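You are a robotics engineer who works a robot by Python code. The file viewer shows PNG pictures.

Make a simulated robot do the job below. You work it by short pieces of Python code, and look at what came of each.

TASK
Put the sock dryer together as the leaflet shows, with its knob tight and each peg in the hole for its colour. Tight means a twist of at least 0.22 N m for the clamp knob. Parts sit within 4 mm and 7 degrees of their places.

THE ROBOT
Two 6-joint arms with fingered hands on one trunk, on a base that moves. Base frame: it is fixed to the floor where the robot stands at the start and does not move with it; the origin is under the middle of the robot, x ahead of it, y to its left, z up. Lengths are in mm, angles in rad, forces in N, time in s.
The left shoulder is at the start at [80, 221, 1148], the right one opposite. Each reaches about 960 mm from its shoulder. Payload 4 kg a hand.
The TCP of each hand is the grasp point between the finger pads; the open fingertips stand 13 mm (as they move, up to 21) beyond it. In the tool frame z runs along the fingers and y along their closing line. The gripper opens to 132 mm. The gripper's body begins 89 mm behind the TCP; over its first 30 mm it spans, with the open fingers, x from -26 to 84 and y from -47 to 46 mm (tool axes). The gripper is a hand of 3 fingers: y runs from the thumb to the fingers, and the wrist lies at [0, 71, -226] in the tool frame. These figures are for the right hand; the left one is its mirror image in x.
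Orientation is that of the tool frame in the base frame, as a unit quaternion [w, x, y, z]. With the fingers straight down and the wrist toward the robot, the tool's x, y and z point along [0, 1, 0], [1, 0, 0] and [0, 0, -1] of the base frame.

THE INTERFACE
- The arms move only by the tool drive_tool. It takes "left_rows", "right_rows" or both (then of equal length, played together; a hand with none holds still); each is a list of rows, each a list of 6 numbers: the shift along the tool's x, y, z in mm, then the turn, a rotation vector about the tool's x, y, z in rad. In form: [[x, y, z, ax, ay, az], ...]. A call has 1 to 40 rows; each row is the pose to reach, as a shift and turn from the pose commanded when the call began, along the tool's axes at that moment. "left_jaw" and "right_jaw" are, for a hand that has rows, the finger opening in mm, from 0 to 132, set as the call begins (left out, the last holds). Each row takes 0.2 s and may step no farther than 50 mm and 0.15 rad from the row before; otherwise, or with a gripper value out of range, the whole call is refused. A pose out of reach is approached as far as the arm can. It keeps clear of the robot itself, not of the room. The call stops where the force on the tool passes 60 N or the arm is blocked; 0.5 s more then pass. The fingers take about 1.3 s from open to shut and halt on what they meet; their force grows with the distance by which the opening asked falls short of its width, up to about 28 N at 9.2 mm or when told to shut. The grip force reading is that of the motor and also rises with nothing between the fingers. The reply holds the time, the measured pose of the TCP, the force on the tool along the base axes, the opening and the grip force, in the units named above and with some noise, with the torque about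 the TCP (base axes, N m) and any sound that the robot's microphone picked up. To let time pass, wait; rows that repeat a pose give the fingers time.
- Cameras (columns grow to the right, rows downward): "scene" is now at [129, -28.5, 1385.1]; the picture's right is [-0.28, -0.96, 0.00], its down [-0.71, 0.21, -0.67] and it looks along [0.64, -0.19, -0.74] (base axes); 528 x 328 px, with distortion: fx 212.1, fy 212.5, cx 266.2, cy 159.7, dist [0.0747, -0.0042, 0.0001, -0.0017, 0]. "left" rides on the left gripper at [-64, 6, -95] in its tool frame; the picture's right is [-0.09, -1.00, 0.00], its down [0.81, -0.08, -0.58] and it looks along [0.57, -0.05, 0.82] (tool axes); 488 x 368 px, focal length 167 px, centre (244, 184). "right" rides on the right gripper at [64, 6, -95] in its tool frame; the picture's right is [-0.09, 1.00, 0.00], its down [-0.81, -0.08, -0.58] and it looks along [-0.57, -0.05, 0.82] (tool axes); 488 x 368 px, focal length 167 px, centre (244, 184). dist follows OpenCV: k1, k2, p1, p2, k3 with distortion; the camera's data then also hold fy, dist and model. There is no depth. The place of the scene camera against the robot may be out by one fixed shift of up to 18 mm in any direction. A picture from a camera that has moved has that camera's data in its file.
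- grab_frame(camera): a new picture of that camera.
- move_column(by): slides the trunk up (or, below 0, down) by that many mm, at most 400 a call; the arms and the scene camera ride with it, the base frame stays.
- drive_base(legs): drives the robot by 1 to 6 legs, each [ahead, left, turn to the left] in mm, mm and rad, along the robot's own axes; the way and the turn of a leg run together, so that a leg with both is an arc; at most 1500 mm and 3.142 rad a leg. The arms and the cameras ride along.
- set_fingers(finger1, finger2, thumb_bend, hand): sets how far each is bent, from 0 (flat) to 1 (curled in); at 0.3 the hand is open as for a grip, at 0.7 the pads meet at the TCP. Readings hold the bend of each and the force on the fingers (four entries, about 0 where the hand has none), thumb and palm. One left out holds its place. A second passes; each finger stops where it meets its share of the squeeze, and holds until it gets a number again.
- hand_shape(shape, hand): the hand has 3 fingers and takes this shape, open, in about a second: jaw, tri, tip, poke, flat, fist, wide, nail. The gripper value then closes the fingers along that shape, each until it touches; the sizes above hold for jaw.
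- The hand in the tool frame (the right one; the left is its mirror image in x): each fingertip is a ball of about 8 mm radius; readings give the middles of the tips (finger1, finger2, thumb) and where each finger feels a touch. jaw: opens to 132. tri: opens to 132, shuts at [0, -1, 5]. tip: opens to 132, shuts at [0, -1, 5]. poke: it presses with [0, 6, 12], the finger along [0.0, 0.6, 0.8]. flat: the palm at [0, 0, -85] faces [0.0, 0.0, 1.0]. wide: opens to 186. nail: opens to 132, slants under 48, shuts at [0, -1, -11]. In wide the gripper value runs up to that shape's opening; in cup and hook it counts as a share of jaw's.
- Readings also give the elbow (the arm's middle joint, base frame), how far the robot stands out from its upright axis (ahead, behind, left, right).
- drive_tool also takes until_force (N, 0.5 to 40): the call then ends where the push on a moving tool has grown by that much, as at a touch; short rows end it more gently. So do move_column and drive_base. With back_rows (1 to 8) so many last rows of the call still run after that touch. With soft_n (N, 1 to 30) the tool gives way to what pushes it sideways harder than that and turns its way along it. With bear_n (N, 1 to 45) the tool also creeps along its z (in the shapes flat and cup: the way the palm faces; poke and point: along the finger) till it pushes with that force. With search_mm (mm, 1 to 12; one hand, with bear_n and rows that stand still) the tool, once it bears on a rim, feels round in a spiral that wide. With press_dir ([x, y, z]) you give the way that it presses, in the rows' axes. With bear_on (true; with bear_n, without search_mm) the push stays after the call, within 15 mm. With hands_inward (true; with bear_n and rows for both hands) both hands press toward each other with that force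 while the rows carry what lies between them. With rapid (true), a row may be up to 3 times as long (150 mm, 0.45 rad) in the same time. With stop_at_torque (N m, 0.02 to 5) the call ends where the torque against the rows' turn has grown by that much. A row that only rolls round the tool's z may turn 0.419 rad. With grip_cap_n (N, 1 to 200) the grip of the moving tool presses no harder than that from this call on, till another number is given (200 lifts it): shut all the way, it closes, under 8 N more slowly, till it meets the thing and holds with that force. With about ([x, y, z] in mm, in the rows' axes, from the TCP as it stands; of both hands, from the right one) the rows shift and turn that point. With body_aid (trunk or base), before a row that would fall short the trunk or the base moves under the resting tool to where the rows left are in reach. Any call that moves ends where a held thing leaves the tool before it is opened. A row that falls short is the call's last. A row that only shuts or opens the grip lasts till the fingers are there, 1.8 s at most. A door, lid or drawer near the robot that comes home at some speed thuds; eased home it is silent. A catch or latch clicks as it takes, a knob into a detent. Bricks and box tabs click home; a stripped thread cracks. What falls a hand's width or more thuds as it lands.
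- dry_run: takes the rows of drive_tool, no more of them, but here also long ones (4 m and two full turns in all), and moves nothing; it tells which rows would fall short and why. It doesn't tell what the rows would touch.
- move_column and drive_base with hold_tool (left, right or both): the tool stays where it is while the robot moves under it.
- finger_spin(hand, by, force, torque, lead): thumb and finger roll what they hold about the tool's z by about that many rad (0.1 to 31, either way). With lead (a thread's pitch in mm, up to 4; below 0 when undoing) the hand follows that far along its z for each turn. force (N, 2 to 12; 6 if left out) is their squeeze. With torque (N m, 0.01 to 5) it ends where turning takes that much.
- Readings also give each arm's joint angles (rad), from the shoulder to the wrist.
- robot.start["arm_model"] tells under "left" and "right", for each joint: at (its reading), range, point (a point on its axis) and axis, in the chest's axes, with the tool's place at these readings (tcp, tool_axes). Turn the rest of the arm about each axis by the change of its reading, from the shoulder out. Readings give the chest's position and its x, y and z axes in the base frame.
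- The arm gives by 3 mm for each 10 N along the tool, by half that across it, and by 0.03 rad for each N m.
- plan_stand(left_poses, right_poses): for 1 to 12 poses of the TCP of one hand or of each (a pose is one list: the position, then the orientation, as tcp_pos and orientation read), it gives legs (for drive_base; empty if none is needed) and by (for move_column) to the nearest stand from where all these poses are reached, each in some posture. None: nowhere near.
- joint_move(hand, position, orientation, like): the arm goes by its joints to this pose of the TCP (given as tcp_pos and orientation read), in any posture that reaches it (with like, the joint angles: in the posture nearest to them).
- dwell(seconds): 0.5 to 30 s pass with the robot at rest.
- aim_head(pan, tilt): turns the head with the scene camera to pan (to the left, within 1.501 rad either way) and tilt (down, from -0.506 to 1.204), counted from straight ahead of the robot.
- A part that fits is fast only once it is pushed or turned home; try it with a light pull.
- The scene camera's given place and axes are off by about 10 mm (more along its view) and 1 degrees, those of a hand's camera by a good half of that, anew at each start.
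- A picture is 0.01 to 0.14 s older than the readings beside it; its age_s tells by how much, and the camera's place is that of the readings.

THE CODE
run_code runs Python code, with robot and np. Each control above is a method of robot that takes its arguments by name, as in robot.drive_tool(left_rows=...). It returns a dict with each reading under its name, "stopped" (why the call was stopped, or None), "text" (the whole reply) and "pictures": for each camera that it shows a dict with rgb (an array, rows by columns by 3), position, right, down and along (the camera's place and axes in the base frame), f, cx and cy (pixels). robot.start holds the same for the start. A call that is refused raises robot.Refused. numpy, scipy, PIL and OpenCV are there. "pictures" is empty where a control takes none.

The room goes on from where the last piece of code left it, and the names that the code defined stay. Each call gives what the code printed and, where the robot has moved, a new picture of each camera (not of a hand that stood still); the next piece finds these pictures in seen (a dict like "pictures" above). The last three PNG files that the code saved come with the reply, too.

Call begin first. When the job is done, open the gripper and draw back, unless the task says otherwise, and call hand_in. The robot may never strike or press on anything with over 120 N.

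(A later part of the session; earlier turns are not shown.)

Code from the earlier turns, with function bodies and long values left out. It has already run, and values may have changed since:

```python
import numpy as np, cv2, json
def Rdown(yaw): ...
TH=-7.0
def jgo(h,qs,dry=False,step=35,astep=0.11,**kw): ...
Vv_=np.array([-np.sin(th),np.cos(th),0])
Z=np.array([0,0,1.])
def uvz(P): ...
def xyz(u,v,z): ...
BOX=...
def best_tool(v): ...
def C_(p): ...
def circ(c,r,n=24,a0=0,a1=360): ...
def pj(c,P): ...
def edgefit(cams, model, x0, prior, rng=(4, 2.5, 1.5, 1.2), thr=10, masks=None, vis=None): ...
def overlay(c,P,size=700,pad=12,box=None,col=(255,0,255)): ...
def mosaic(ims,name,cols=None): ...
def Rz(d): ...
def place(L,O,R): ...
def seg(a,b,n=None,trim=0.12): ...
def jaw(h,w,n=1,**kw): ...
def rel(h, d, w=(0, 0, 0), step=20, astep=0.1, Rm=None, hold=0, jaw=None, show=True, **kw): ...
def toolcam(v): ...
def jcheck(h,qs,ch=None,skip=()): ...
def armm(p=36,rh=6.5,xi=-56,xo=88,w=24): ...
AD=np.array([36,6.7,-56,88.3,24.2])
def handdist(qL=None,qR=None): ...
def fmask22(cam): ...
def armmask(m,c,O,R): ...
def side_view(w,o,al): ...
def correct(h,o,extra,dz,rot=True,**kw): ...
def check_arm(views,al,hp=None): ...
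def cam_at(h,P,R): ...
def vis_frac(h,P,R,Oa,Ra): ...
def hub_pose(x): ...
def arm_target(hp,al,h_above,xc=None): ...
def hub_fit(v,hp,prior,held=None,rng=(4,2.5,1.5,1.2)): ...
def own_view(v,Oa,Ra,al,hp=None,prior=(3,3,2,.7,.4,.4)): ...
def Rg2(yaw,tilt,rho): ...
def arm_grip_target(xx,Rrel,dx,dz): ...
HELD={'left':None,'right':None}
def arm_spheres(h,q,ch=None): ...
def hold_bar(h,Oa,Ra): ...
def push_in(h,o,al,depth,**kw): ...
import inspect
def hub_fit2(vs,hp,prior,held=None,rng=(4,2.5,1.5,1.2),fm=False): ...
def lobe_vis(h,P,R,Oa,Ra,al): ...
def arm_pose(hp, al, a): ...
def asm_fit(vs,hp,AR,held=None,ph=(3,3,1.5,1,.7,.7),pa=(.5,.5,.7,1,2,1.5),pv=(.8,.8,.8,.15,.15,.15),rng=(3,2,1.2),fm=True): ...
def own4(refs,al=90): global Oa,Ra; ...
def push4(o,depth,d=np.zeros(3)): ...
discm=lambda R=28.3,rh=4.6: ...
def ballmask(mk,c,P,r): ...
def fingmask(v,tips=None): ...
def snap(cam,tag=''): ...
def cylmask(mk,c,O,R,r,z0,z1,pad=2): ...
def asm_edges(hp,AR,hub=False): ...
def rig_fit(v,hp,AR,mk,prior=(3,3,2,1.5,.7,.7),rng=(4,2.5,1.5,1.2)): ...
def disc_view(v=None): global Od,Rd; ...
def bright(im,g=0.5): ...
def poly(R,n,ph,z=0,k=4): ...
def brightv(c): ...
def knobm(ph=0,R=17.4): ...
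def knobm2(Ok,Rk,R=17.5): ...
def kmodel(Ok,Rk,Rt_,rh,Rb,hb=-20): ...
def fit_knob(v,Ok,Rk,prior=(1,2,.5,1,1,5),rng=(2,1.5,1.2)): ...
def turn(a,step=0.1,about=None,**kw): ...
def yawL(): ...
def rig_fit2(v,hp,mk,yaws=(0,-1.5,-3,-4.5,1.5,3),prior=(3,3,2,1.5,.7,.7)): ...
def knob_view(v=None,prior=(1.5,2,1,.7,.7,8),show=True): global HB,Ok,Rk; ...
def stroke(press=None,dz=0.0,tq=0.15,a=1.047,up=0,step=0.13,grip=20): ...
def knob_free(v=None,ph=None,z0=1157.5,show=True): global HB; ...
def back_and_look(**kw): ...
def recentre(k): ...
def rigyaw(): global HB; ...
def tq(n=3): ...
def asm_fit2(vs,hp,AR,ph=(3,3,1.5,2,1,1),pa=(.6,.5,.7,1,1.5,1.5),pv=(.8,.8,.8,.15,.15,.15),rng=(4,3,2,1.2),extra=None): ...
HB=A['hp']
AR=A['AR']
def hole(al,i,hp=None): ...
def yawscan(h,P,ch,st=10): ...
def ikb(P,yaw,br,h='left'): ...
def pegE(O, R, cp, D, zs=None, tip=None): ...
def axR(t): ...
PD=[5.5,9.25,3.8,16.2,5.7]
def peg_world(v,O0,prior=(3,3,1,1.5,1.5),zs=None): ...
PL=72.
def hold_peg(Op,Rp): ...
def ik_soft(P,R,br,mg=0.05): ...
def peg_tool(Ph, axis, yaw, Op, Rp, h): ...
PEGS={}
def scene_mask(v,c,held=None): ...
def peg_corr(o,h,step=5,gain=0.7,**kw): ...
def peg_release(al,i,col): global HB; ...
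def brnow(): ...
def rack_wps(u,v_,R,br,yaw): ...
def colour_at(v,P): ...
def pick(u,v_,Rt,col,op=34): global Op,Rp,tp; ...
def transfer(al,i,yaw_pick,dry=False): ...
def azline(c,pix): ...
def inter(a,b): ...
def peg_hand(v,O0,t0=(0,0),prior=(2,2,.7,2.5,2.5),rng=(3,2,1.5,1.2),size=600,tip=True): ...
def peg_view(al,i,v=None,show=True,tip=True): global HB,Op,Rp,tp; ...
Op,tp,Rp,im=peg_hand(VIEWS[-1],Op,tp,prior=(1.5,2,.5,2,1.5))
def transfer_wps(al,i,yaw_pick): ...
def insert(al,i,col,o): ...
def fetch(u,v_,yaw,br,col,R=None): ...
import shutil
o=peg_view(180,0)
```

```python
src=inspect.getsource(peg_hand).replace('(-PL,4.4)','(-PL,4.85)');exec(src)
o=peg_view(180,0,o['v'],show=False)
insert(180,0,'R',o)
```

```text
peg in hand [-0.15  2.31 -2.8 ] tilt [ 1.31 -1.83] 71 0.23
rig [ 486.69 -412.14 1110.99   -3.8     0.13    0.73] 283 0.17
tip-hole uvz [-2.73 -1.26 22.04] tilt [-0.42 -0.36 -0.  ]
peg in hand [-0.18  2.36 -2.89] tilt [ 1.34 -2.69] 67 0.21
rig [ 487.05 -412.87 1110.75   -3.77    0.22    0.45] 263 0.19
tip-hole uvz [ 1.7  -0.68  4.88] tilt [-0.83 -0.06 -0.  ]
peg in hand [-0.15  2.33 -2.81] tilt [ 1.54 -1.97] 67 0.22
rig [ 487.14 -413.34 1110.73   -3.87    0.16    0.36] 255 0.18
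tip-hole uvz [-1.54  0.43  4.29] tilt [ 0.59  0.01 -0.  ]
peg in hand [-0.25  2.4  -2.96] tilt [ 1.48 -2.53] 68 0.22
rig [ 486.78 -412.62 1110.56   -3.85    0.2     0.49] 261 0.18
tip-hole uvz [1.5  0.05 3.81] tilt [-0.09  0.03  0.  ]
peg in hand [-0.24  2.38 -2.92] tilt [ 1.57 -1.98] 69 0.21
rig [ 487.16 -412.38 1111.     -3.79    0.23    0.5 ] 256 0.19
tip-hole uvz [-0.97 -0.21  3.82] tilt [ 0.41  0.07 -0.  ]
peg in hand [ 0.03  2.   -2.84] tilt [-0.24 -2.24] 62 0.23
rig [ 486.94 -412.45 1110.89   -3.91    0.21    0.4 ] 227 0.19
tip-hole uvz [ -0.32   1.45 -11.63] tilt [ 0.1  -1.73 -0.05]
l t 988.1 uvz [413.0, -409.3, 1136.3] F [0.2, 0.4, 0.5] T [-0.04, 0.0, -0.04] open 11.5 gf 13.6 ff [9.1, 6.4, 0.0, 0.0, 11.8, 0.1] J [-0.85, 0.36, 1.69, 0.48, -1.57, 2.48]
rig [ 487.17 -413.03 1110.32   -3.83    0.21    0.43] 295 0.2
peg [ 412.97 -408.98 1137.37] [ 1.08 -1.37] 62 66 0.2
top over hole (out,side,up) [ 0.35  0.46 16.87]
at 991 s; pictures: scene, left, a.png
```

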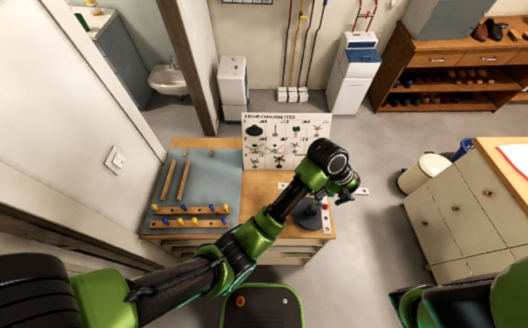

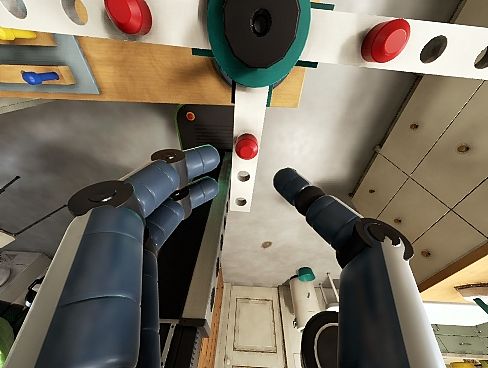

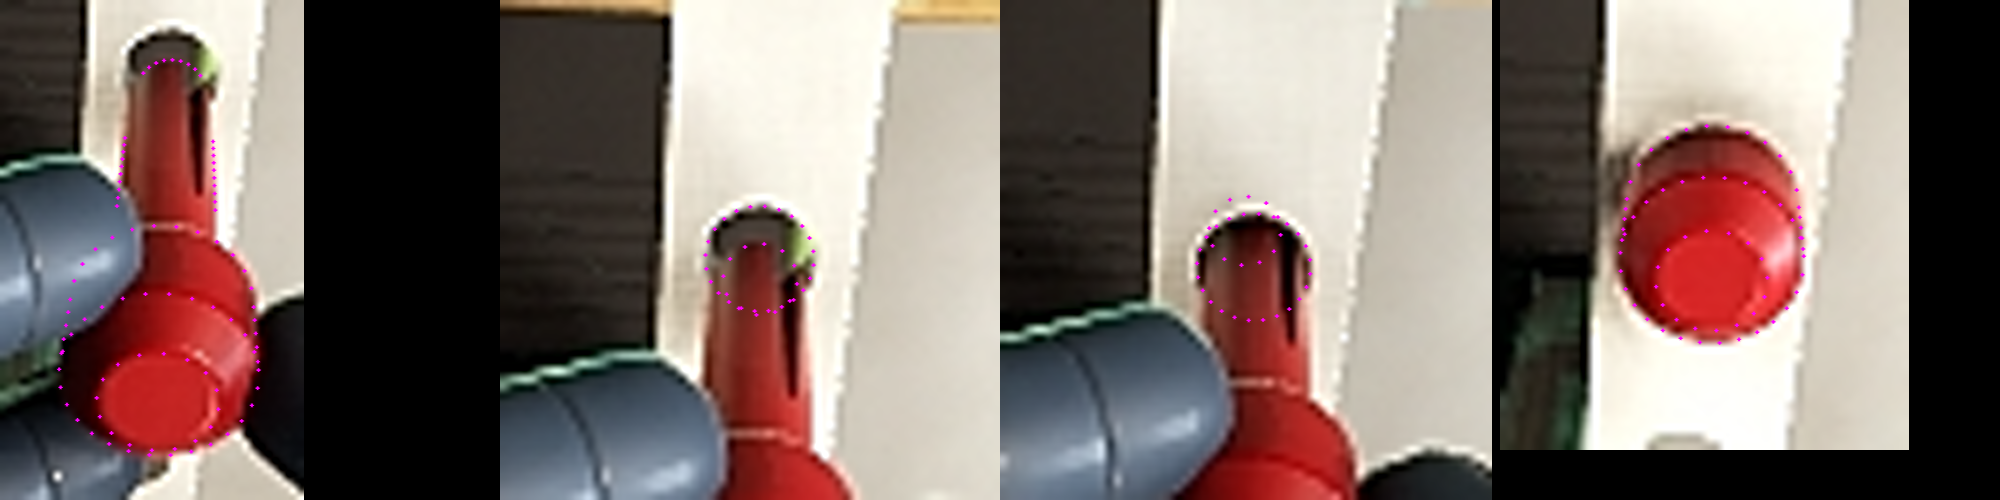

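```python
def peg_view(al,i,v=None,show=True,tip=True,pr=(1.5,2,.5,2,1)):
    global Op,tp,Rp,HB
    v=v or snap('left','pegins');Op,tp,Rp,im=peg_hand(v,Op,tp,prior=pr,size=480,tip=tip,rng=(2.5,1.5,1.2))
    Pm,Rm=best_tool(v);Ow,Rw=Pm+Rm@Op,Rm@Rp;c=C_(v);mk=scene_mask(v,c,(Ow,Rw))
    x,im2=rig_fit2(v,HB,mk,yaws=(0,-2,2),prior=(3,3,1.2,1.5,.5,.5));HB=np.r_[x[:2],1111,x[3:]]
    Ph,Rh=hole(al,i,x);tp_=Ow-Rw[:,2]*PL;e=tp_-Ph
    print('tip-hole uvz',uvz(e),'tilt',uvz(Rw[:,2]-Rh[:,2])*57.3)
    Pd=np.vstack([circ((0,0,0),6.7,24)[0]@Rh.T+Ph,circ((0,0,-PL),4.85,12)[0]@Rw.T+Ow])
    ims=[im,overlay(c,Pd,480,25),cv2.resize(im2,None,fx=.6,fy=.6)]
    if show:mosaic(ims,'a.png')
    return dict(Pm=Pm,Rm=Rm,Ow=Ow,Rw=Rw,e=e,Rh=Rh,Ph=Ph,v=v,tip=tp_,ims=ims)
def insert(al,i,col,o):
    PR=(.3,1.5,.15,1,.15)
    r=peg_corr(o,5,until_force=2,show=False);assert not r['stopped']
    o=peg_view(al,i,show=False,tip=False,pr=PR);n=0
    while np.hypot(*o['e'][:2])>0.7 and n<3:
        e=o['e']-o['Rh'][:,2]*(o['e']@o['Rh'][:,2]);rel('left',-e*0.8,Rm=o['Rm'],show=False);o=peg_view(al,i,show=False,tip=False,pr=PR);n+=1
    ims=o['ims'][:2];mosaic(o['ims'],'a.png')
    assert np.hypot(*o['e'][:2])<1.2
    t0=tp.copy();r=rel('left',-o['Rh'][:,2]*(12+o['e'][2]),step=1.5,until_force=2,show=False)
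    o=peg_view(al,i,show=False,tip=False);ims.append(o['ims'][1]);mosaic(ims,'a.png')
    assert not r['stopped'] and o['e'][2]<-9 and np.linalg.norm(tp-t0)<3,'not in'
    r=rel('left',-o['Rh'][:,2]*(53.3+o['e'][2]),step=3,until_force=2.5)
    assert not r['stopped']
    ims.append(peg_release(al,i,col));mosaic(ims,'a.png')
fetch(492,-32,110,1,'Y');shutil.copy('a.png','b.png')
transfer(180,1,110);print(handdist())
o=peg_view(180,1)
```

```text
{'table': (96, 'tip'), 'pegs': (14, 'tip'), 'pole': (70, 'tip'), 'stud': (49, 'tip'), 'disc': (51, 'tip'), 'knob': (34, 'tip'), 'arm0': (76, 'tip'), 'arm90': (63, 'tip'), 'arm180': (57, 'tip'), 'arm270': (65, 'tip'), 'peg90_0': (49, 'tip'), 'peg270_0': (75, 'tip'), 'peg0_0': (98, 'tip'), 'peg180_0': (44, 'tip')}
n 19 min [ 359. -458.  982.] max [ 513.  -92. 1225.] end [484. -92. 982.]
l t 995.4 uvz [490.8, -30.6, 982.8] F [-0.5, 0.6, -1.0] T [0.02, -0.02, 0.01] open 36.7 gf 0.3 ff [0.0, 0.1, 0.0, 0.0, 0.0, 0.0] J [0.04, -0.05, 1.75, 0.67, -1.47, 1.88]
peg [491.59 -30.65 942.86] [ 0.53 -0.45] 64 66 0.24
('Y', array([164., 124.,  24.]))
peg [492.3  -30.96 942.63] [0.51 0.55] 84 86 0.23
residual [0.65 1.35 0.53]
open 11.0 [3.3, 6.3, 0.1, 0.0, 9.3, 0.0] [[-12.6, 13.5, 5.7], [12.3, 13.5, 5.0], [0.3, -13.3, 2.8]] [0.0, 0.0, -0.6]
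peg in hand [ 0.81  3.62 -2.67] tilt [ 1.46 -1.48] 71 0.21
{'table': (84, 'held'), 'pole': (65, 'held'), 'stud': (81, 'held'), 'disc': (64, 'held'), 'knob': (60, 'held'), 'arm0': (102, 'held'), 'arm90': (60, 'held'), 'arm180': (18, 'held'), 'arm270': (82, 'held'), 'peg90_0': (54, 'held'), 'peg270_0': (109, 'tip'), 'peg180_0': (20, 'held')}
n 22 min [ 325. -454. 1017.] max [ 511.  -93. 1255.] end [ 325. -454. 1213.]
l t 1011.2 uvz [374.1, -409.3, 1214.4] F [-0.5, 0.8, 0.3] T [-0.01, 0.0, 0.01] open 11.2 gf 13.4 ff [6.1, 8.9, 0.0, 0.1, 11.9, 0.0] J [-0.92, 0.39, 1.89, 0.45, -1.75, 2.63]
(161, 'knuckle', 'elbow')
peg in hand [ 0.6   3.   -2.52] tilt [ 0.19 -0.75] 69 0.2
rig [ 486.6  -412.65 1110.9    -3.75    0.34    0.49] 116 0.17
tip-hole uvz [-2.31  2.13 22.75] tilt [ 0.63 -1.1  -0.03]
at 1012 s; pictures: scene, left, b.png, a.png
```

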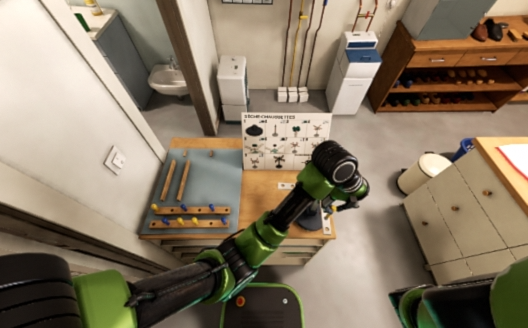

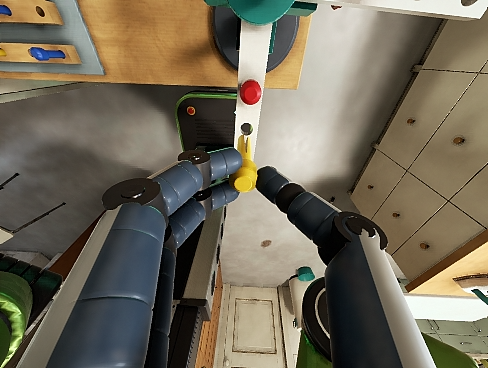

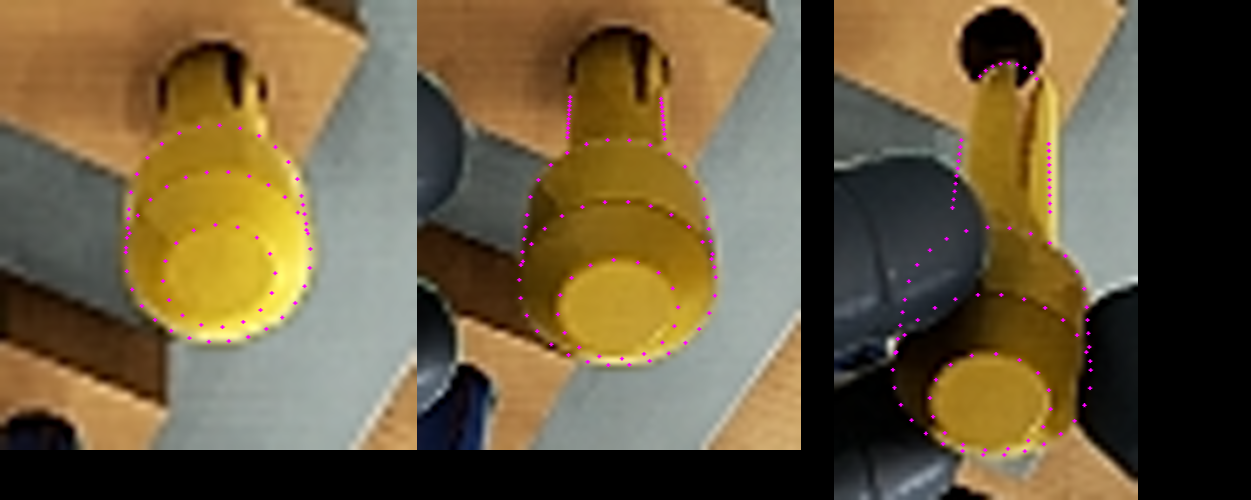

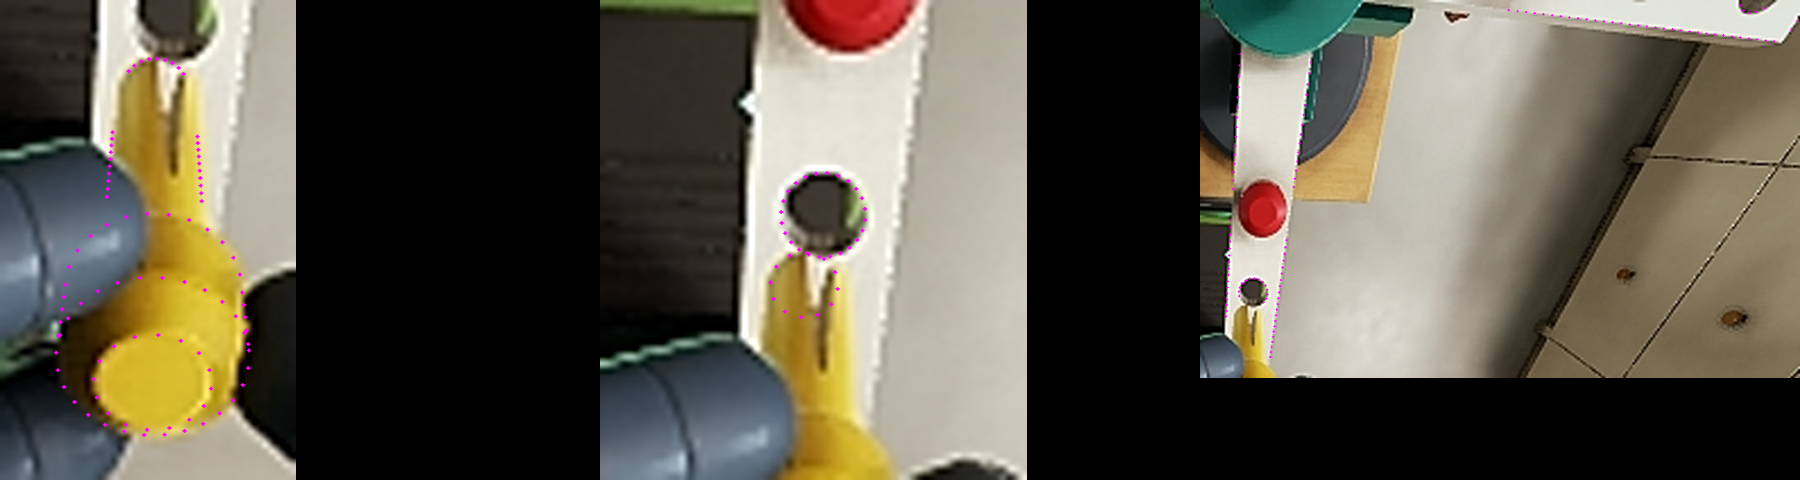

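```python
def peg_hand(v,O0,t0=(0,0),prior=(2,2,.7,2.5,2.5),rng=(3,2,1.5,1.2),size=600,tip=True,shaft=(-44,-66)):
    c=toolcam(v);RF=np.diag([1.,-1,-1]);mk=np.full((368,488),255,np.uint8)
    for t in np.array(v['tips']):
        if t[0]<-5: ballmask(mk,c,t,8.2)
    R0=axR(t0)@RF;E=pegE(O0,R0,c['position'],PD,None);cl=R0.T@(c['position']-O0);a0=np.arctan2(cl[1],cl[0]);b=np.arccos(5.4/np.hypot(*cl[:2]))
    rr=lambda z:5.65+(z+44)*0.5/22
    for s_ in(-1,1):
        d=np.array([np.cos(a0+s_*b),np.sin(a0+s_*b),0]);E.append(seg(d*rr(shaft[0])+[0,0,shaft[0]],d*rr(shaft[1])+[0,0,shaft[1]],12,.03))
    if tip:E.append(circ((0,0,-PL),4.85,9,np.degrees(a0)-55,np.degrees(a0)+55))
    m=lambda x,k: place(E,O0+x[:3],axR(x[3:5])@RF)
    x,info=edgefit([c],m,np.r_[0,0,0,t0],prior,rng=rng,thr=6,masks=[mk]);R=axR(x[3:5])@RF
    print('peg in hand',O0+x[:3],'tilt',x[3:],info['n'],info['rms'])
    return O0+x[:3],x[3:5],R,overlay(c,m(x,0)[0],size,8)
_peg_hand=peg_hand
def peg_hand(v,O0,t0=(0,0),tip=True,**kw): return _peg_hand(v,O0,t0,tip=tip,shaft=(-44,-66) if tip else (-40,-57),**kw)
o=peg_view(180,1,o['v']);shutil.copy('a.png','b.png')
insert(180,1,'Y',o)
```

```text
peg in hand [ 0.43  2.95 -2.54] tilt [ 0.2  -0.62] 80 0.21
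rig [ 486.62 -412.65 1110.9    -3.77    0.37    0.54] 115 0.17
tip-hole uvz [-2.34  2.05 22.67] tilt [ 0.71 -1.06 -0.03]
peg in hand [ 0.46  2.94 -2.53] tilt [ 0.37 -0.6 ] 67 0.2
rig [ 484.99 -412.39 1110.76   -3.76    0.24    0.47] 89 0.14
tip-hole uvz [1.89 0.14 4.67] tilt [ 0.43 -0.64 -0.02]
peg in hand [ 0.5   2.97 -2.53] tilt [ 0.38 -0.58] 66 0.21
rig [ 484.97 -412.43 1110.65   -3.78    0.18    0.38] 85 0.14
tip-hole uvz [ 1.   -0.06  5.09] tilt [ 0.55 -0.67 -0.02]
peg in hand [ 0.54  2.97 -2.53] tilt [ 0.41 -0.56] 67 0.21
rig [ 484.55 -412.8  1110.74   -3.83    0.06    0.31] 84 0.15
tip-hole uvz [-0.27  0.35  4.55] tilt [ 0.61 -0.75 -0.02]
  >> ["stopped in row 5 (left hand): the force on the tool changed by as much as was asked; the commanded pose now lies on the row's line, as far along as the tool got"]
l t 1017.0 uvz [376.6, -411.5, 1192.8] F [0.6, 0.1, 0.0] T [0.02, -0.03, -0.03] open 11.3 gf 14.2 ff [6.2, 9.3, 0.0, 0.0, 12.2, 0.0] J [-0.92, 0.36, 1.87, 0.44, -1.69, 2.6]
STOPPED: stopped in row 5 (left hand): the force on the tool changed by as much as was asked; the commanded pose now lies on the row's line, as far along as the tool got
peg in hand [ 0.57  2.83 -2.48] tilt [-0.12 -0.16] 66 0.22
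rig [ 484.34 -413.02 1110.48   -2.83   -0.01    0.2 ] 78 0.16
tip-hole uvz [0.05 2.29 2.27] tilt [ 1.1  -1.39 -0.04]
Traceback (most recent call last):
  File "code210", line 17, in <module>
    insert(180,1,'Y',o)
    ~~~~~~^^^^^^^^^^^^^
  File "code209", line 22, in insert
    assert not r['stopped'] and o['e'][2]<-9 and np.linalg.norm(tp-t0)<3,'not in'
           ^^^^^^^^^^^^^^^^^^^^^^^^^^^^^^^^^^^^^^^^^^^^^^^^^^^^^^^^^^^^^
AssertionError: not in
at 1017 s; pictures: scene, left, b.png, a.png
```

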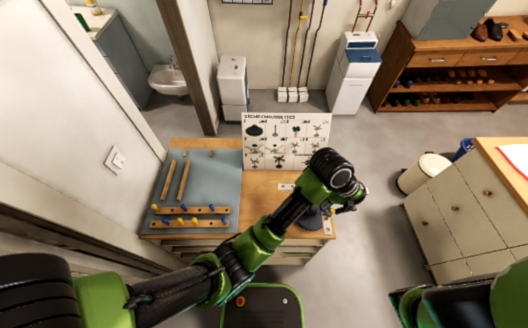

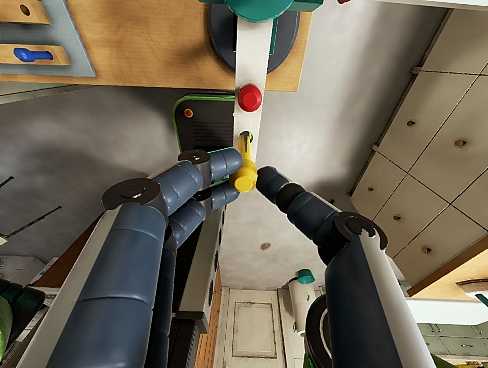

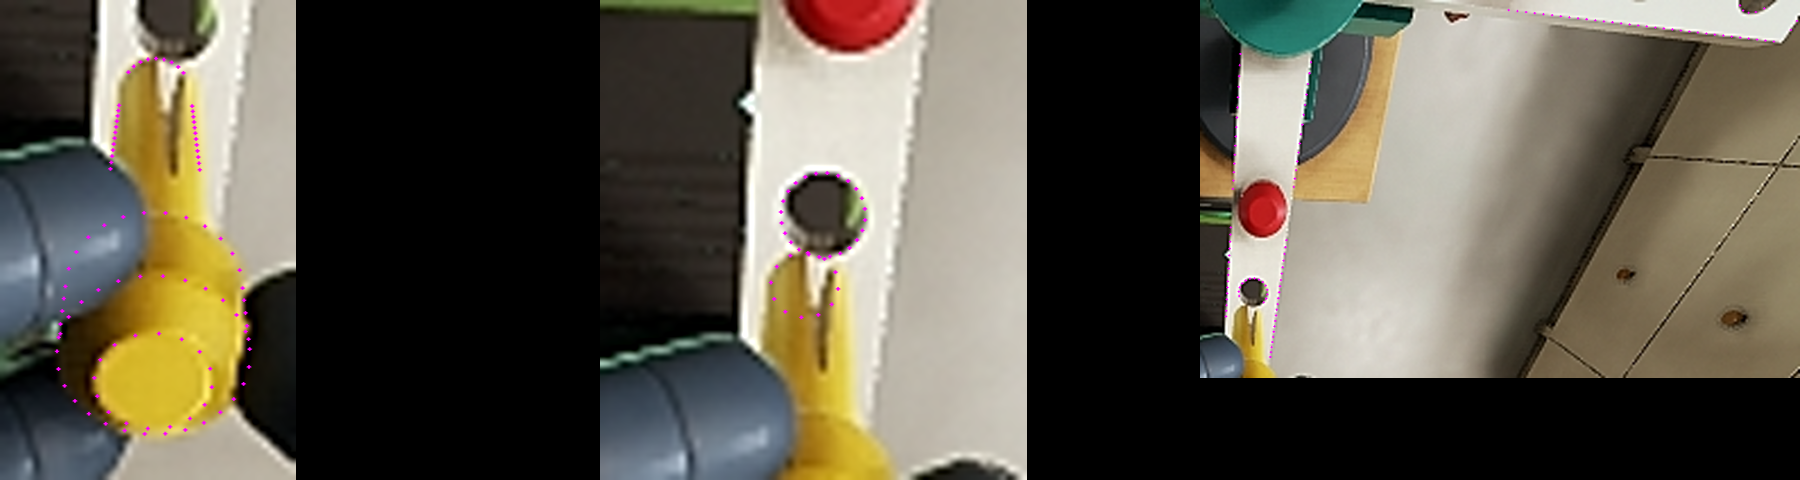

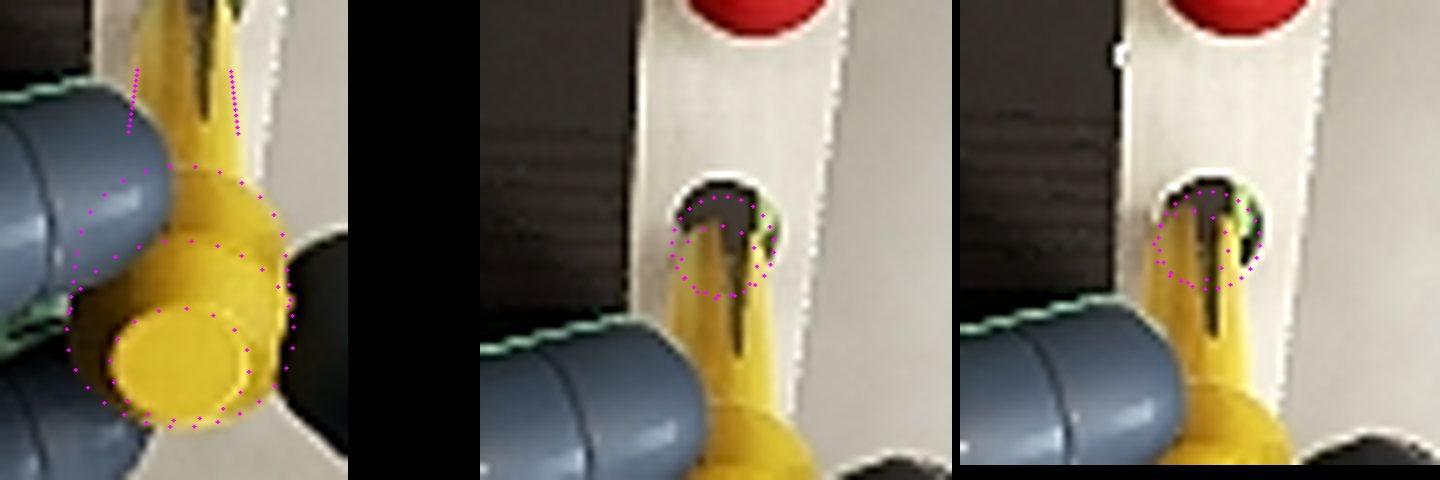

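```python
rel('left',Z*21,step=5)
def scene_mask(v,c,held=None):
    mk=fingmask(v);cylmask(mk,c,xyz(HB[0],HB[1],1153),np.eye(3),18,0,-20);cylmask(mk,c,xyz(HB[0],HB[1],1132),np.eye(3),29,0,-10)
    for (al,i) in PEGS:
        O,R=hole(al,i);cylmask(mk,c,O,R,10,0,17,pad=1);cylmask(mk,c,O,R,6.5,-10,-56,pad=1)
    if held is not None:
        cylmask(mk,c,*held,9.5,0,-17,pad=1);cylmask(mk,c,*held,5.8,-16,-PL+6,pad=1);cylmask(mk,c,*held,4.9,-50,-PL,pad=0)
    return mk
def peg_view(al,i,v=None,show=True,tip=True,pr=(1.5,2,.5,2,1),ref=None):
    global Op,tp,Rp,HB
    v=v or snap('left','pegins');Op,tp,Rp,im=peg_hand(v,Op,tp,prior=pr,size=480,tip=tip,rng=(2.5,1.5,1.2))
    Pm,Rm=best_tool(v);Ow,Rw=Pm+Rm@Op,Rm@Rp;c=C_(v);mk=scene_mask(v,c,(Ow,Rw))
    if ref is None:
        x,im2=rig_fit2(v,HB,mk,yaws=(0,-2,2),prior=(3,3,1.,1.5,.4,.4));HB=np.r_[x[:2],1111,x[3:]]
    else:
        x,im2=rig_fit(v,ref,AR,mk,prior=(.8,.8,.6,.4,.2,.2),rng=(2.2,1.5,1.2))
    Ph,Rh=hole(al,i,x);tp_=Ow-Rw[:,2]*PL;e=tp_-Ph
    print('tip-hole uvz',uvz(e),'tilt',uvz(Rw[:,2]-Rh[:,2])*57.3)
    Pd=np.vstack([circ((0,0,0),6.7,24)[0]@Rh.T+Ph,circ((0,0,-PL),4.85,12)[0]@Rw.T+Ow])
    ims=[im,overlay(c,Pd,480,25),cv2.resize(im2,None,fx=.6,fy=.6)]
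    if show:mosaic(ims,'a.png')
    return dict(Pm=Pm,Rm=Rm,Ow=Ow,Rw=Rw,e=e,Rh=Rh,Ph=Ph,v=v,tip=tp_,ims=ims,x=x)
HB=np.array([486.7,-412.7,1111,-3.2,.25,.45])
o=peg_view(180,1)
```

```text
l t 1018.8 uvz [375.1, -410.0, 1213.1] F [-0.4, -1.1, -0.5] T [-0.04, -0.02, 0.02] open 11.3 gf 14.8 ff [6.3, 9.2, 0.0, 0.0, 12.2, 0.0] J [-0.92, 0.38, 1.9, 0.45, -1.74, 2.63]
peg in hand [ 0.4   2.8  -2.62] tilt [-0.18 -0.63] 80 0.22
rig [ 485.36 -412.32 1110.55   -2.64    0.26    0.38] 115 0.17
tip-hole uvz [-0.85  2.67 22.86] tilt [ 0.39 -1.12 -0.03]
at 1019 s; pictures: scene, left, a.png
```

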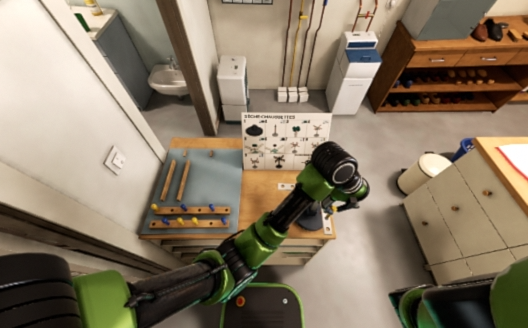

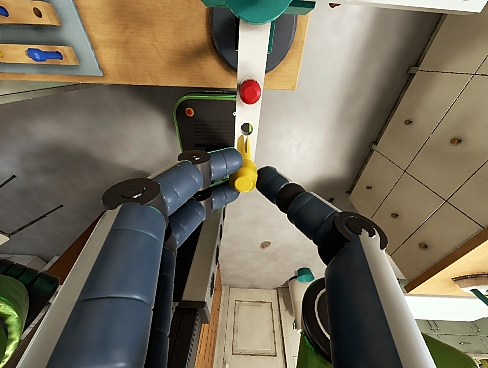

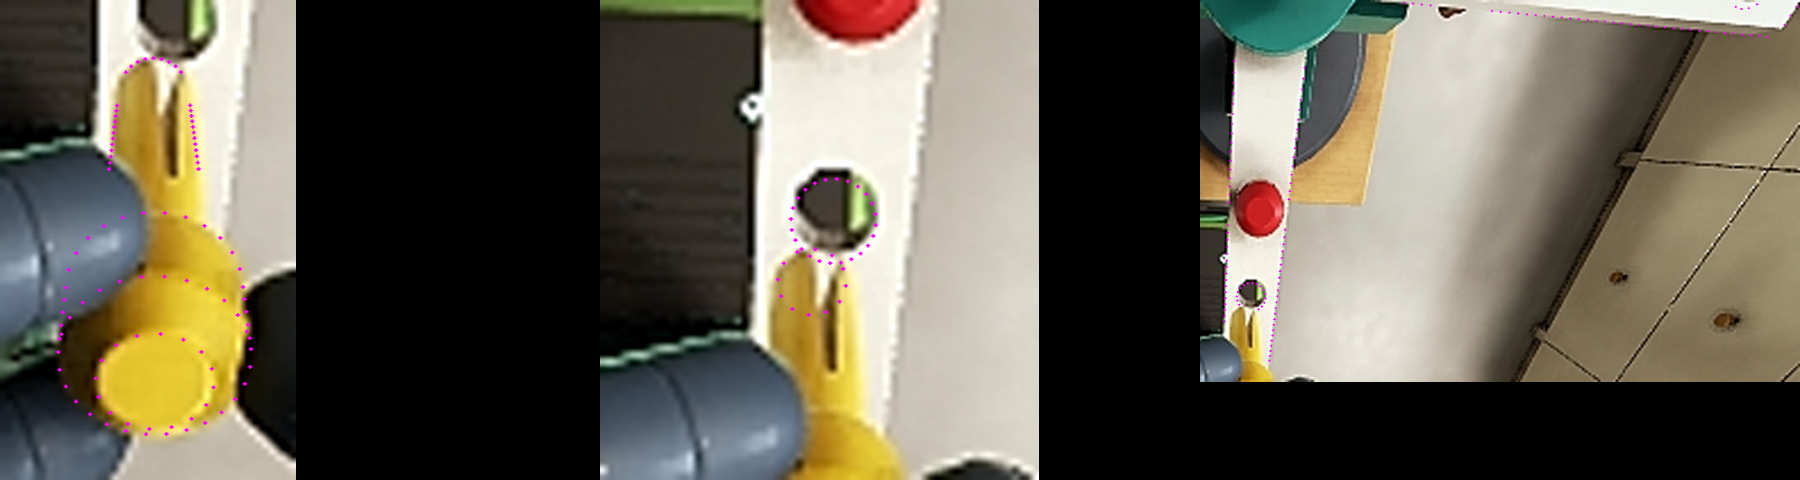

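```python
def local_fit(v,al,i,hp,mk,prior,rng,yaws=(0,)):
    c=C_(v);E=armm(*AD)+[circ((36*i,0,0),6.7,40)];E=[e for j,e in enumerate(E) if not(j<3 and (al,j) in PEGS)]
    m=lambda x,k: place(E,*arm_pose(x,al,AR[al]));best=None
    for dy in yaws:
        x,info=edgefit([c],m,hp+[0,0,0,dy,0,0],prior,rng=rng,masks=[mk],thr=8)
        if best is None or info['n']>best[1]['n']:best=(x,info)
    x,info=best;print('arm fit',x,info['n'],info['rms'])
    P=m(x,0)[0];uv=pj(c,P).round().astype(int);ok=(uv[:,0]>0)&(uv[:,0]<488)&(uv[:,1]>0)&(uv[:,1]<368)
    return x,overlay(c,P[ok&(mk[uv[:,1].clip(0,367),uv[:,0].clip(0,487)]>0)],800,10)
def peg_view(al,i,v=None,show=True,tip=True,pr=(1.5,2,.5,2,1),ref=None):
    global Op,tp,Rp,HB
    v=v or snap('left','pegins');Op,tp,Rp,im=peg_hand(v,Op,tp,prior=pr,size=480,tip=tip,rng=(2.5,1.5,1.2))
    Pm,Rm=best_tool(v);Ow,Rw=Pm+Rm@Op,Rm@Rp;c=C_(v);mk=scene_mask(v,c,(Ow,Rw))
    if ref is None:
        x,im2=local_fit(v,al,i,HB,mk,(2,2,.7,1.5,.3,.3),(4,2.5,1.5,1.2),(0,-1.5,1.5));HB=np.r_[x[:2],1110.9,x[3:]]
    else:
        x,im2=local_fit(v,al,i,ref,mk,(.8,.8,.6,.4,.15,.15),(2.2,1.5,1.2))
    Ph,Rh=hole(al,i,x);tp_=Ow-Rw[:,2]*PL;e=tp_-Ph
    print('tip-hole uvz',uvz(e),'tilt',uvz(Rw[:,2]-Rh[:,2])*57.3)
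    Pd=np.vstack([circ((0,0,0),6.7,24)[0]@Rh.T+Ph,circ((0,0,-PL),4.85,12)[0]@Rw.T+Ow])
    ims=[im,overlay(c,Pd,480,25),cv2.resize(im2,None,fx=.6,fy=.6)]
    if show:mosaic(ims,'a.png')
    return dict(Pm=Pm,Rm=Rm,Ow=Ow,Rw=Rw,e=e,Rh=Rh,Ph=Ph,v=v,tip=tp_,ims=ims,x=x)
HB=np.array([486.7,-412.7,1110.9,-2.8,.25,.45])
o=peg_view(180,1,o['v']);shutil.copy('a.png','b.png')
def approach(al,i,o):
    PR=(.3,1.5,.15,1,.15);ref=o['x'].copy()
    r=peg_corr(o,6,until_force=2,show=False);assert not r['stopped']
    o=peg_view(al,i,show=False,tip=False,pr=PR,ref=ref);n=0
    while np.hypot(*o['e'][:2])>0.7 and n<3:
        e=o['e']-o['Rh'][:,2]*(o['e']@o['Rh'][:,2]);rel('left',-e*0.8,Rm=o['Rm'],show=False);o=peg_view(al,i,show=False,tip=False,pr=PR,ref=ref);n+=1
    mosaic(o['ims'],'a.png');o['ref']=ref;return o
def feed(al,i,col,o):
    assert np.hypot(*o['e'][:2])<1.0
    ims=o['ims'][:2];ref=o['ref']
    t0=tp.copy();r=rel('left',-o['Rh'][:,2]*(12+o['e'][2]),step=1.5,until_force=2,show=False)
    o=peg_view(al,i,show=False,tip=False,ref=ref);ims.append(o['ims'][1]);mosaic(ims,'a.png')
    assert not r['stopped'] and o['e'][2]<-9 and np.linalg.norm(tp-t0)<3,'not in'
    r=rel('left',-o['Rh'][:,2]*(53.3+o['e'][2]),step=3,until_force=2.5)
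    assert not r['stopped']
    ims.append(peg_release(al,i,col));mosaic(ims,'a.png')
def peg_release(al,i,col):
    global HB
    jaw('left',34,1);rel('left',Z*40,step=10,show=False)
    HELD['left']=None;PEGS[(al,i)]=col
    p=uvz(hole(al,i)[0]);BOX['peg%d_%d'%(al,i)]=([p[0]-10,p[1]-10,1060],[p[0]+10,p[1]+10,1139])
    v=snap('left','pegdone');c=C_(v);x,im2=local_fit(v,al,i,HB,scene_mask(v,c),(1,1,.7,1.5,.3,.3),(4,2.5,1.5,1.2),(0,-1.5,1.5));HB=np.r_[HB[:3],x[3],HB[4:]]
    Ph,Rh=hole(al,i,x);O,R,im,info=peg_world(v,Ph+Rh[:,2]*16.7,prior=(.7,.7,3,2,2));print('top over hole (out,side,up)',Rh.T@(O-Ph))
    return im
o=approach(180,1,o)
```

```text
peg in hand [ 0.35  2.8  -2.73] tilt [-0.15 -0.67] 80 0.22
arm fit [ 487.12 -412.44 1110.81   -2.67    0.26    0.4 ] 122 0.15
tip-hole uvz [-2.53  2.69 22.65] tilt [ 0.33 -1.08 -0.03]
peg in hand [ 0.37  2.81 -2.72] tilt [-0.27 -0.66] 67 0.2
arm fit [ 487.55 -412.11 1110.71   -2.67    0.26    0.39] 94 0.16
tip-hole uvz [ 0.1  -0.43  6.13] tilt [-0.01 -0.32 -0.  ]
at 1021 s; pictures: scene, left, b.png, a.png
```

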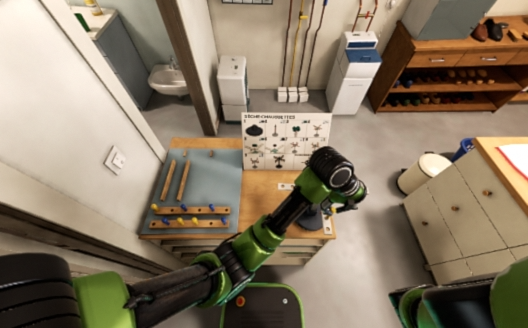

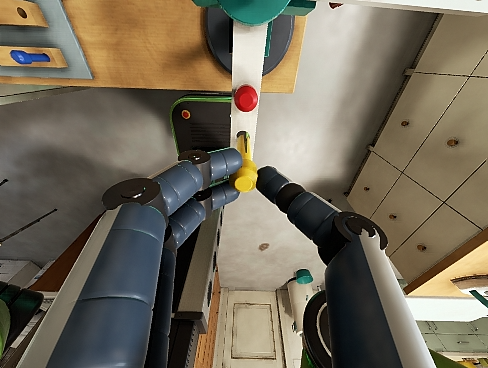

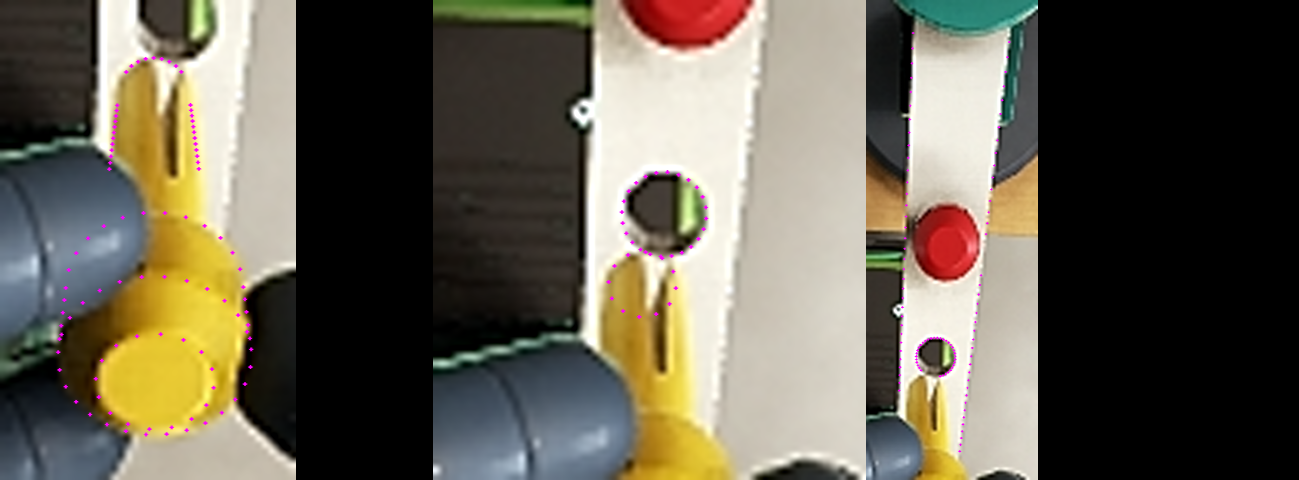

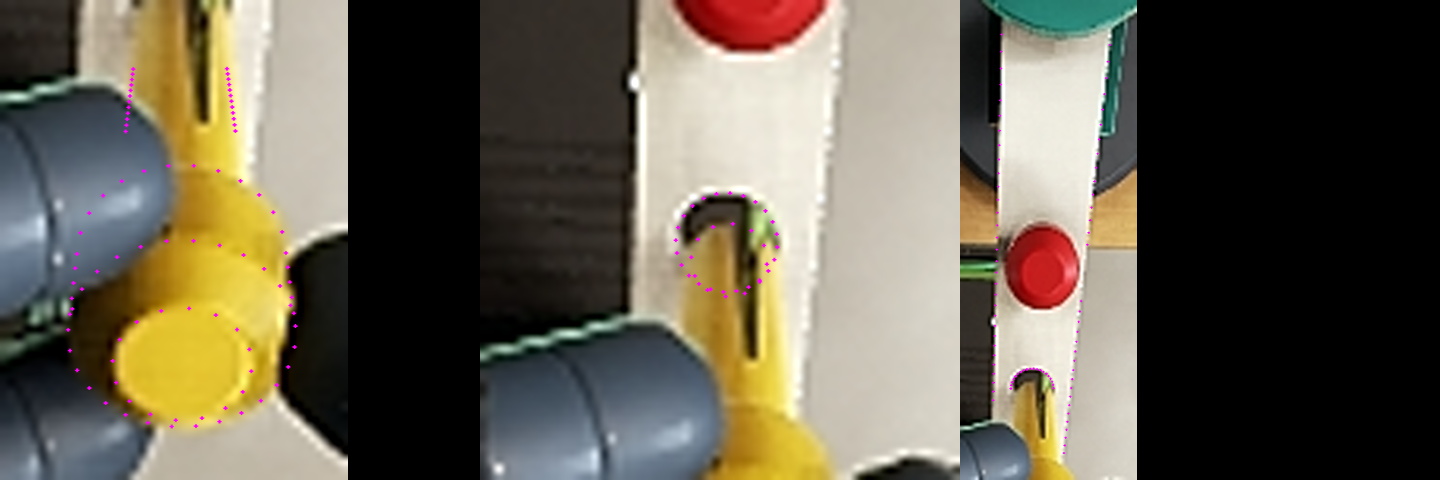

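```python
rel('left',Vv_*0.8,Rm=o['Rm'],show=False)
feed(180,1,'Y',o)
```

```text
peg in hand [ 0.29  2.85 -2.68] tilt [-0.51 -0.22] 67 0.23
arm fit [ 487.14 -412.81 1110.69   -2.72    0.26    0.39] 59 0.15
tip-hole uvz [ -0.26   0.97 -11.6 ] tilt [ 0.37 -0.57 -0.01]
l t 1028.3 uvz [377.9, -411.0, 1136.5] F [-0.1, -1.1, -0.2] T [0.01, 0.03, -0.03] open 11.2 gf 13.6 ff [6.8, 9.5, 0.0, 0.1, 12.4, 0.1] J [-0.92, 0.28, 1.8, 0.44, -1.54, 2.53]
arm fit [ 487.26 -413.03 1110.62   -2.78    0.27    0.31] 109 0.18
peg [ 377.04 -408.76 1137.82] [0.5  0.09] 61 66 0.2
top over hole (out,side,up) [ 0.28  0.42 17.08]
at 1031 s; pictures: scene, left, a.png
```

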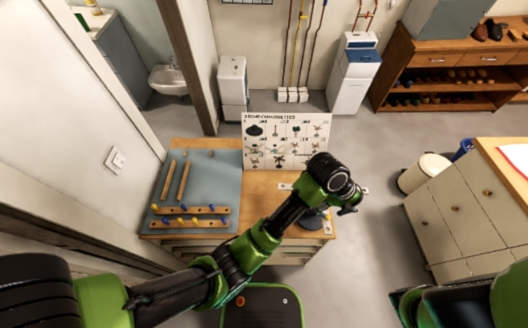

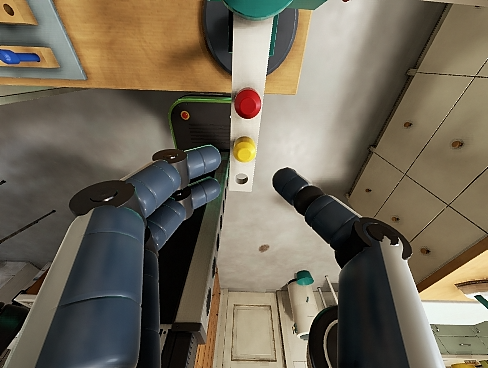

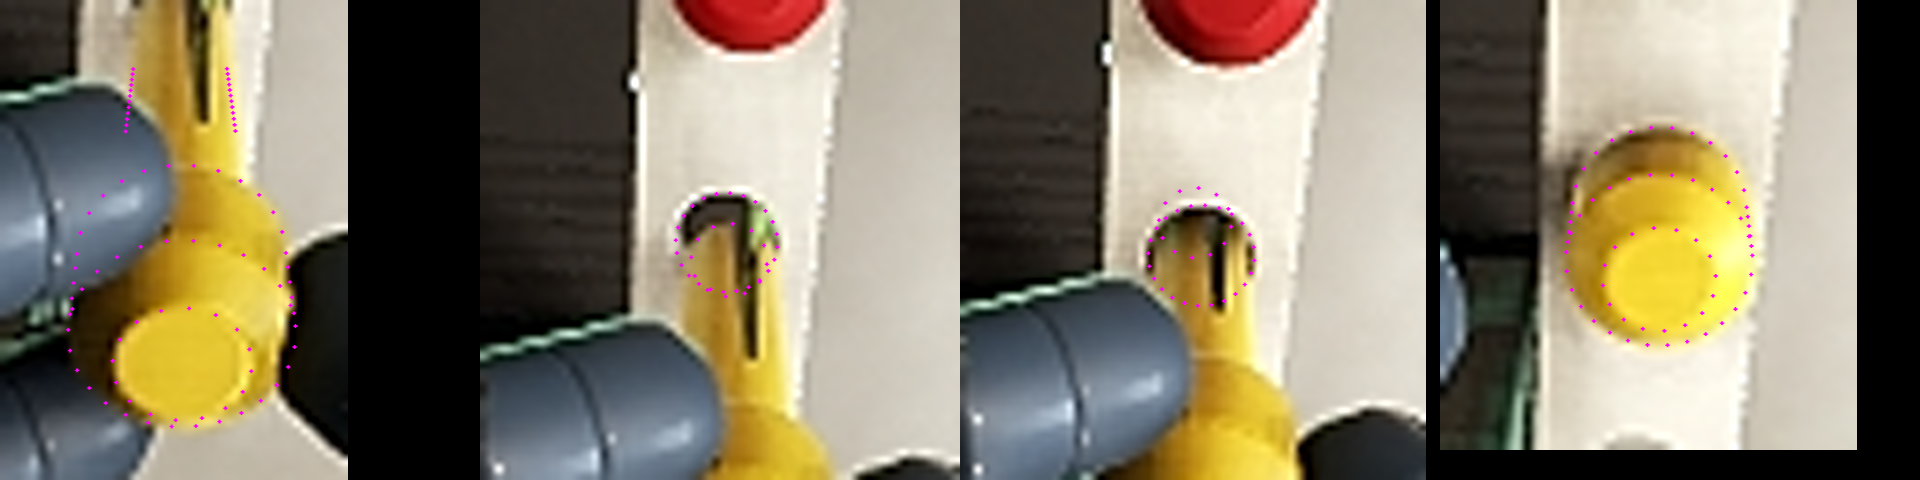

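```python
def bring(u,v_,yaw,br,col,al,i,R=None):
    fetch(u,v_,yaw,br,col,R);shutil.copy('a.png','c.png')
    transfer(al,i,yaw);print(handdist())
    o=peg_view(al,i);shutil.copy('a.png','b.png')
    assert np.hypot(*o['e'][:2])<7
    return approach(al,i,o)
o=bring(432,88,135,1,'Y',0,1)
```

```text
{'table': (96, 'tip'), 'pegs': (14, 'tip'), 'pole': (74, 'tip'), 'stud': (63, 'tip'), 'disc': (58, 'tip'), 'knob': (46, 'tip'), 'arm0': (88, 'tip'), 'arm90': (67, 'tip'), 'arm180': (57, 'tip'), 'arm270': (78, 'tip'), 'peg90_0': (53, 'tip'), 'peg270_0': (95, 'tip'), 'peg0_0': (112, 'tip'), 'peg180_0': (44, 'tip'), 'peg180_1': (43, 'tip')}
n 23 min [ 325. -455.  982.] max [ 523.   35. 1225.] end [440.  35. 982.]
l t 1037.0 uvz [433.4, 87.7, 980.9] F [0.9, 0.9, -0.1] T [0.0, 0.01, 0.02] open 35.3 gf 0.0 ff [0.1, 0.0, 0.1, 0.0, 0.1, 0.0] J [0.4, -0.21, 1.9, 0.65, -1.42, 1.93]
peg [432.28  88.69 942.19] [0.45 0.22] 65 66 0.22
('Y', array([170., 123.,  19.]))
peg [431.55  89.93 942.41] [ 0.2 -0. ] 86 86 0.19
residual [ 0.38 -0.   -0.17]
open 12.9 [6.1, 5.7, 0.0, 0.1, 11.4, 0.1] [[-11.2, 14.3, 4.9], [11.9, 14.0, 4.8], [0.1, -11.0, 4.4]] [1.1, 0.2, 0.4]
peg in hand [ 0.16  5.05 -2.66] tilt [ 2.47 -0.63] 81 0.23
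{'table': (85, 'held'), 'pole': (64, 'held'), 'stud': (97, 'held'), 'disc': (76, 'held'), 'knob': (84, 'held'), 'arm0': (17, 'held'), 'arm90': (74, 'held'), 'arm270': (94, 'held'), 'peg90_0': (97, 'held'), 'peg270_0': (111, 'tip'), 'peg0_0': (21, 'held')}
n 24 min [ 442. -493. 1017.] max [ 550.   35. 1255.] end [ 541. -493. 1211.]
l t 1052.7 uvz [600.5, -423.0, 1210.9] F [0.0, 0.9, -0.2] T [-0.05, -0.01, 0.01] open 10.7 gf 13.9 ff [8.3, 6.9, 0.1, 0.0, 11.3, 0.0] J [-0.65, 0.81, 1.14, 0.54, -1.56, 2.27]
(263, 'elbow', 'upper')
peg in hand [-0.17  5.05 -2.61] tilt [ 2.32 -1.04] 80 0.24
arm fit [ 486.85 -412.05 1111.38   -3.08    0.25    0.23] 110 0.18
tip-hole uvz [ 5.12  0.76 20.73] tilt [-0.12 -0.06 -0.  ]
peg in hand [-0.16  5.1  -2.6 ] tilt [ 1.63 -1.03] 64 0.23
arm fit [ 486.89 -412.21 1111.67   -3.1     0.25    0.2 ] 110 0.16
tip-hole uvz [0.62 1.77 6.46] tilt [-0.13 -0.73 -0.01]
peg in hand [-0.15  5.04 -2.6 ] tilt [ 1.57 -1.02] 63 0.23
arm fit [ 487.08 -411.52 1111.79   -2.93    0.25    0.18] 110 0.15
tip-hole uvz [-0.    0.52  6.46] tilt [-0.11 -0.82 -0.01]
at 1056 s; pictures: scene, left, c.png, b.png, a.png
```

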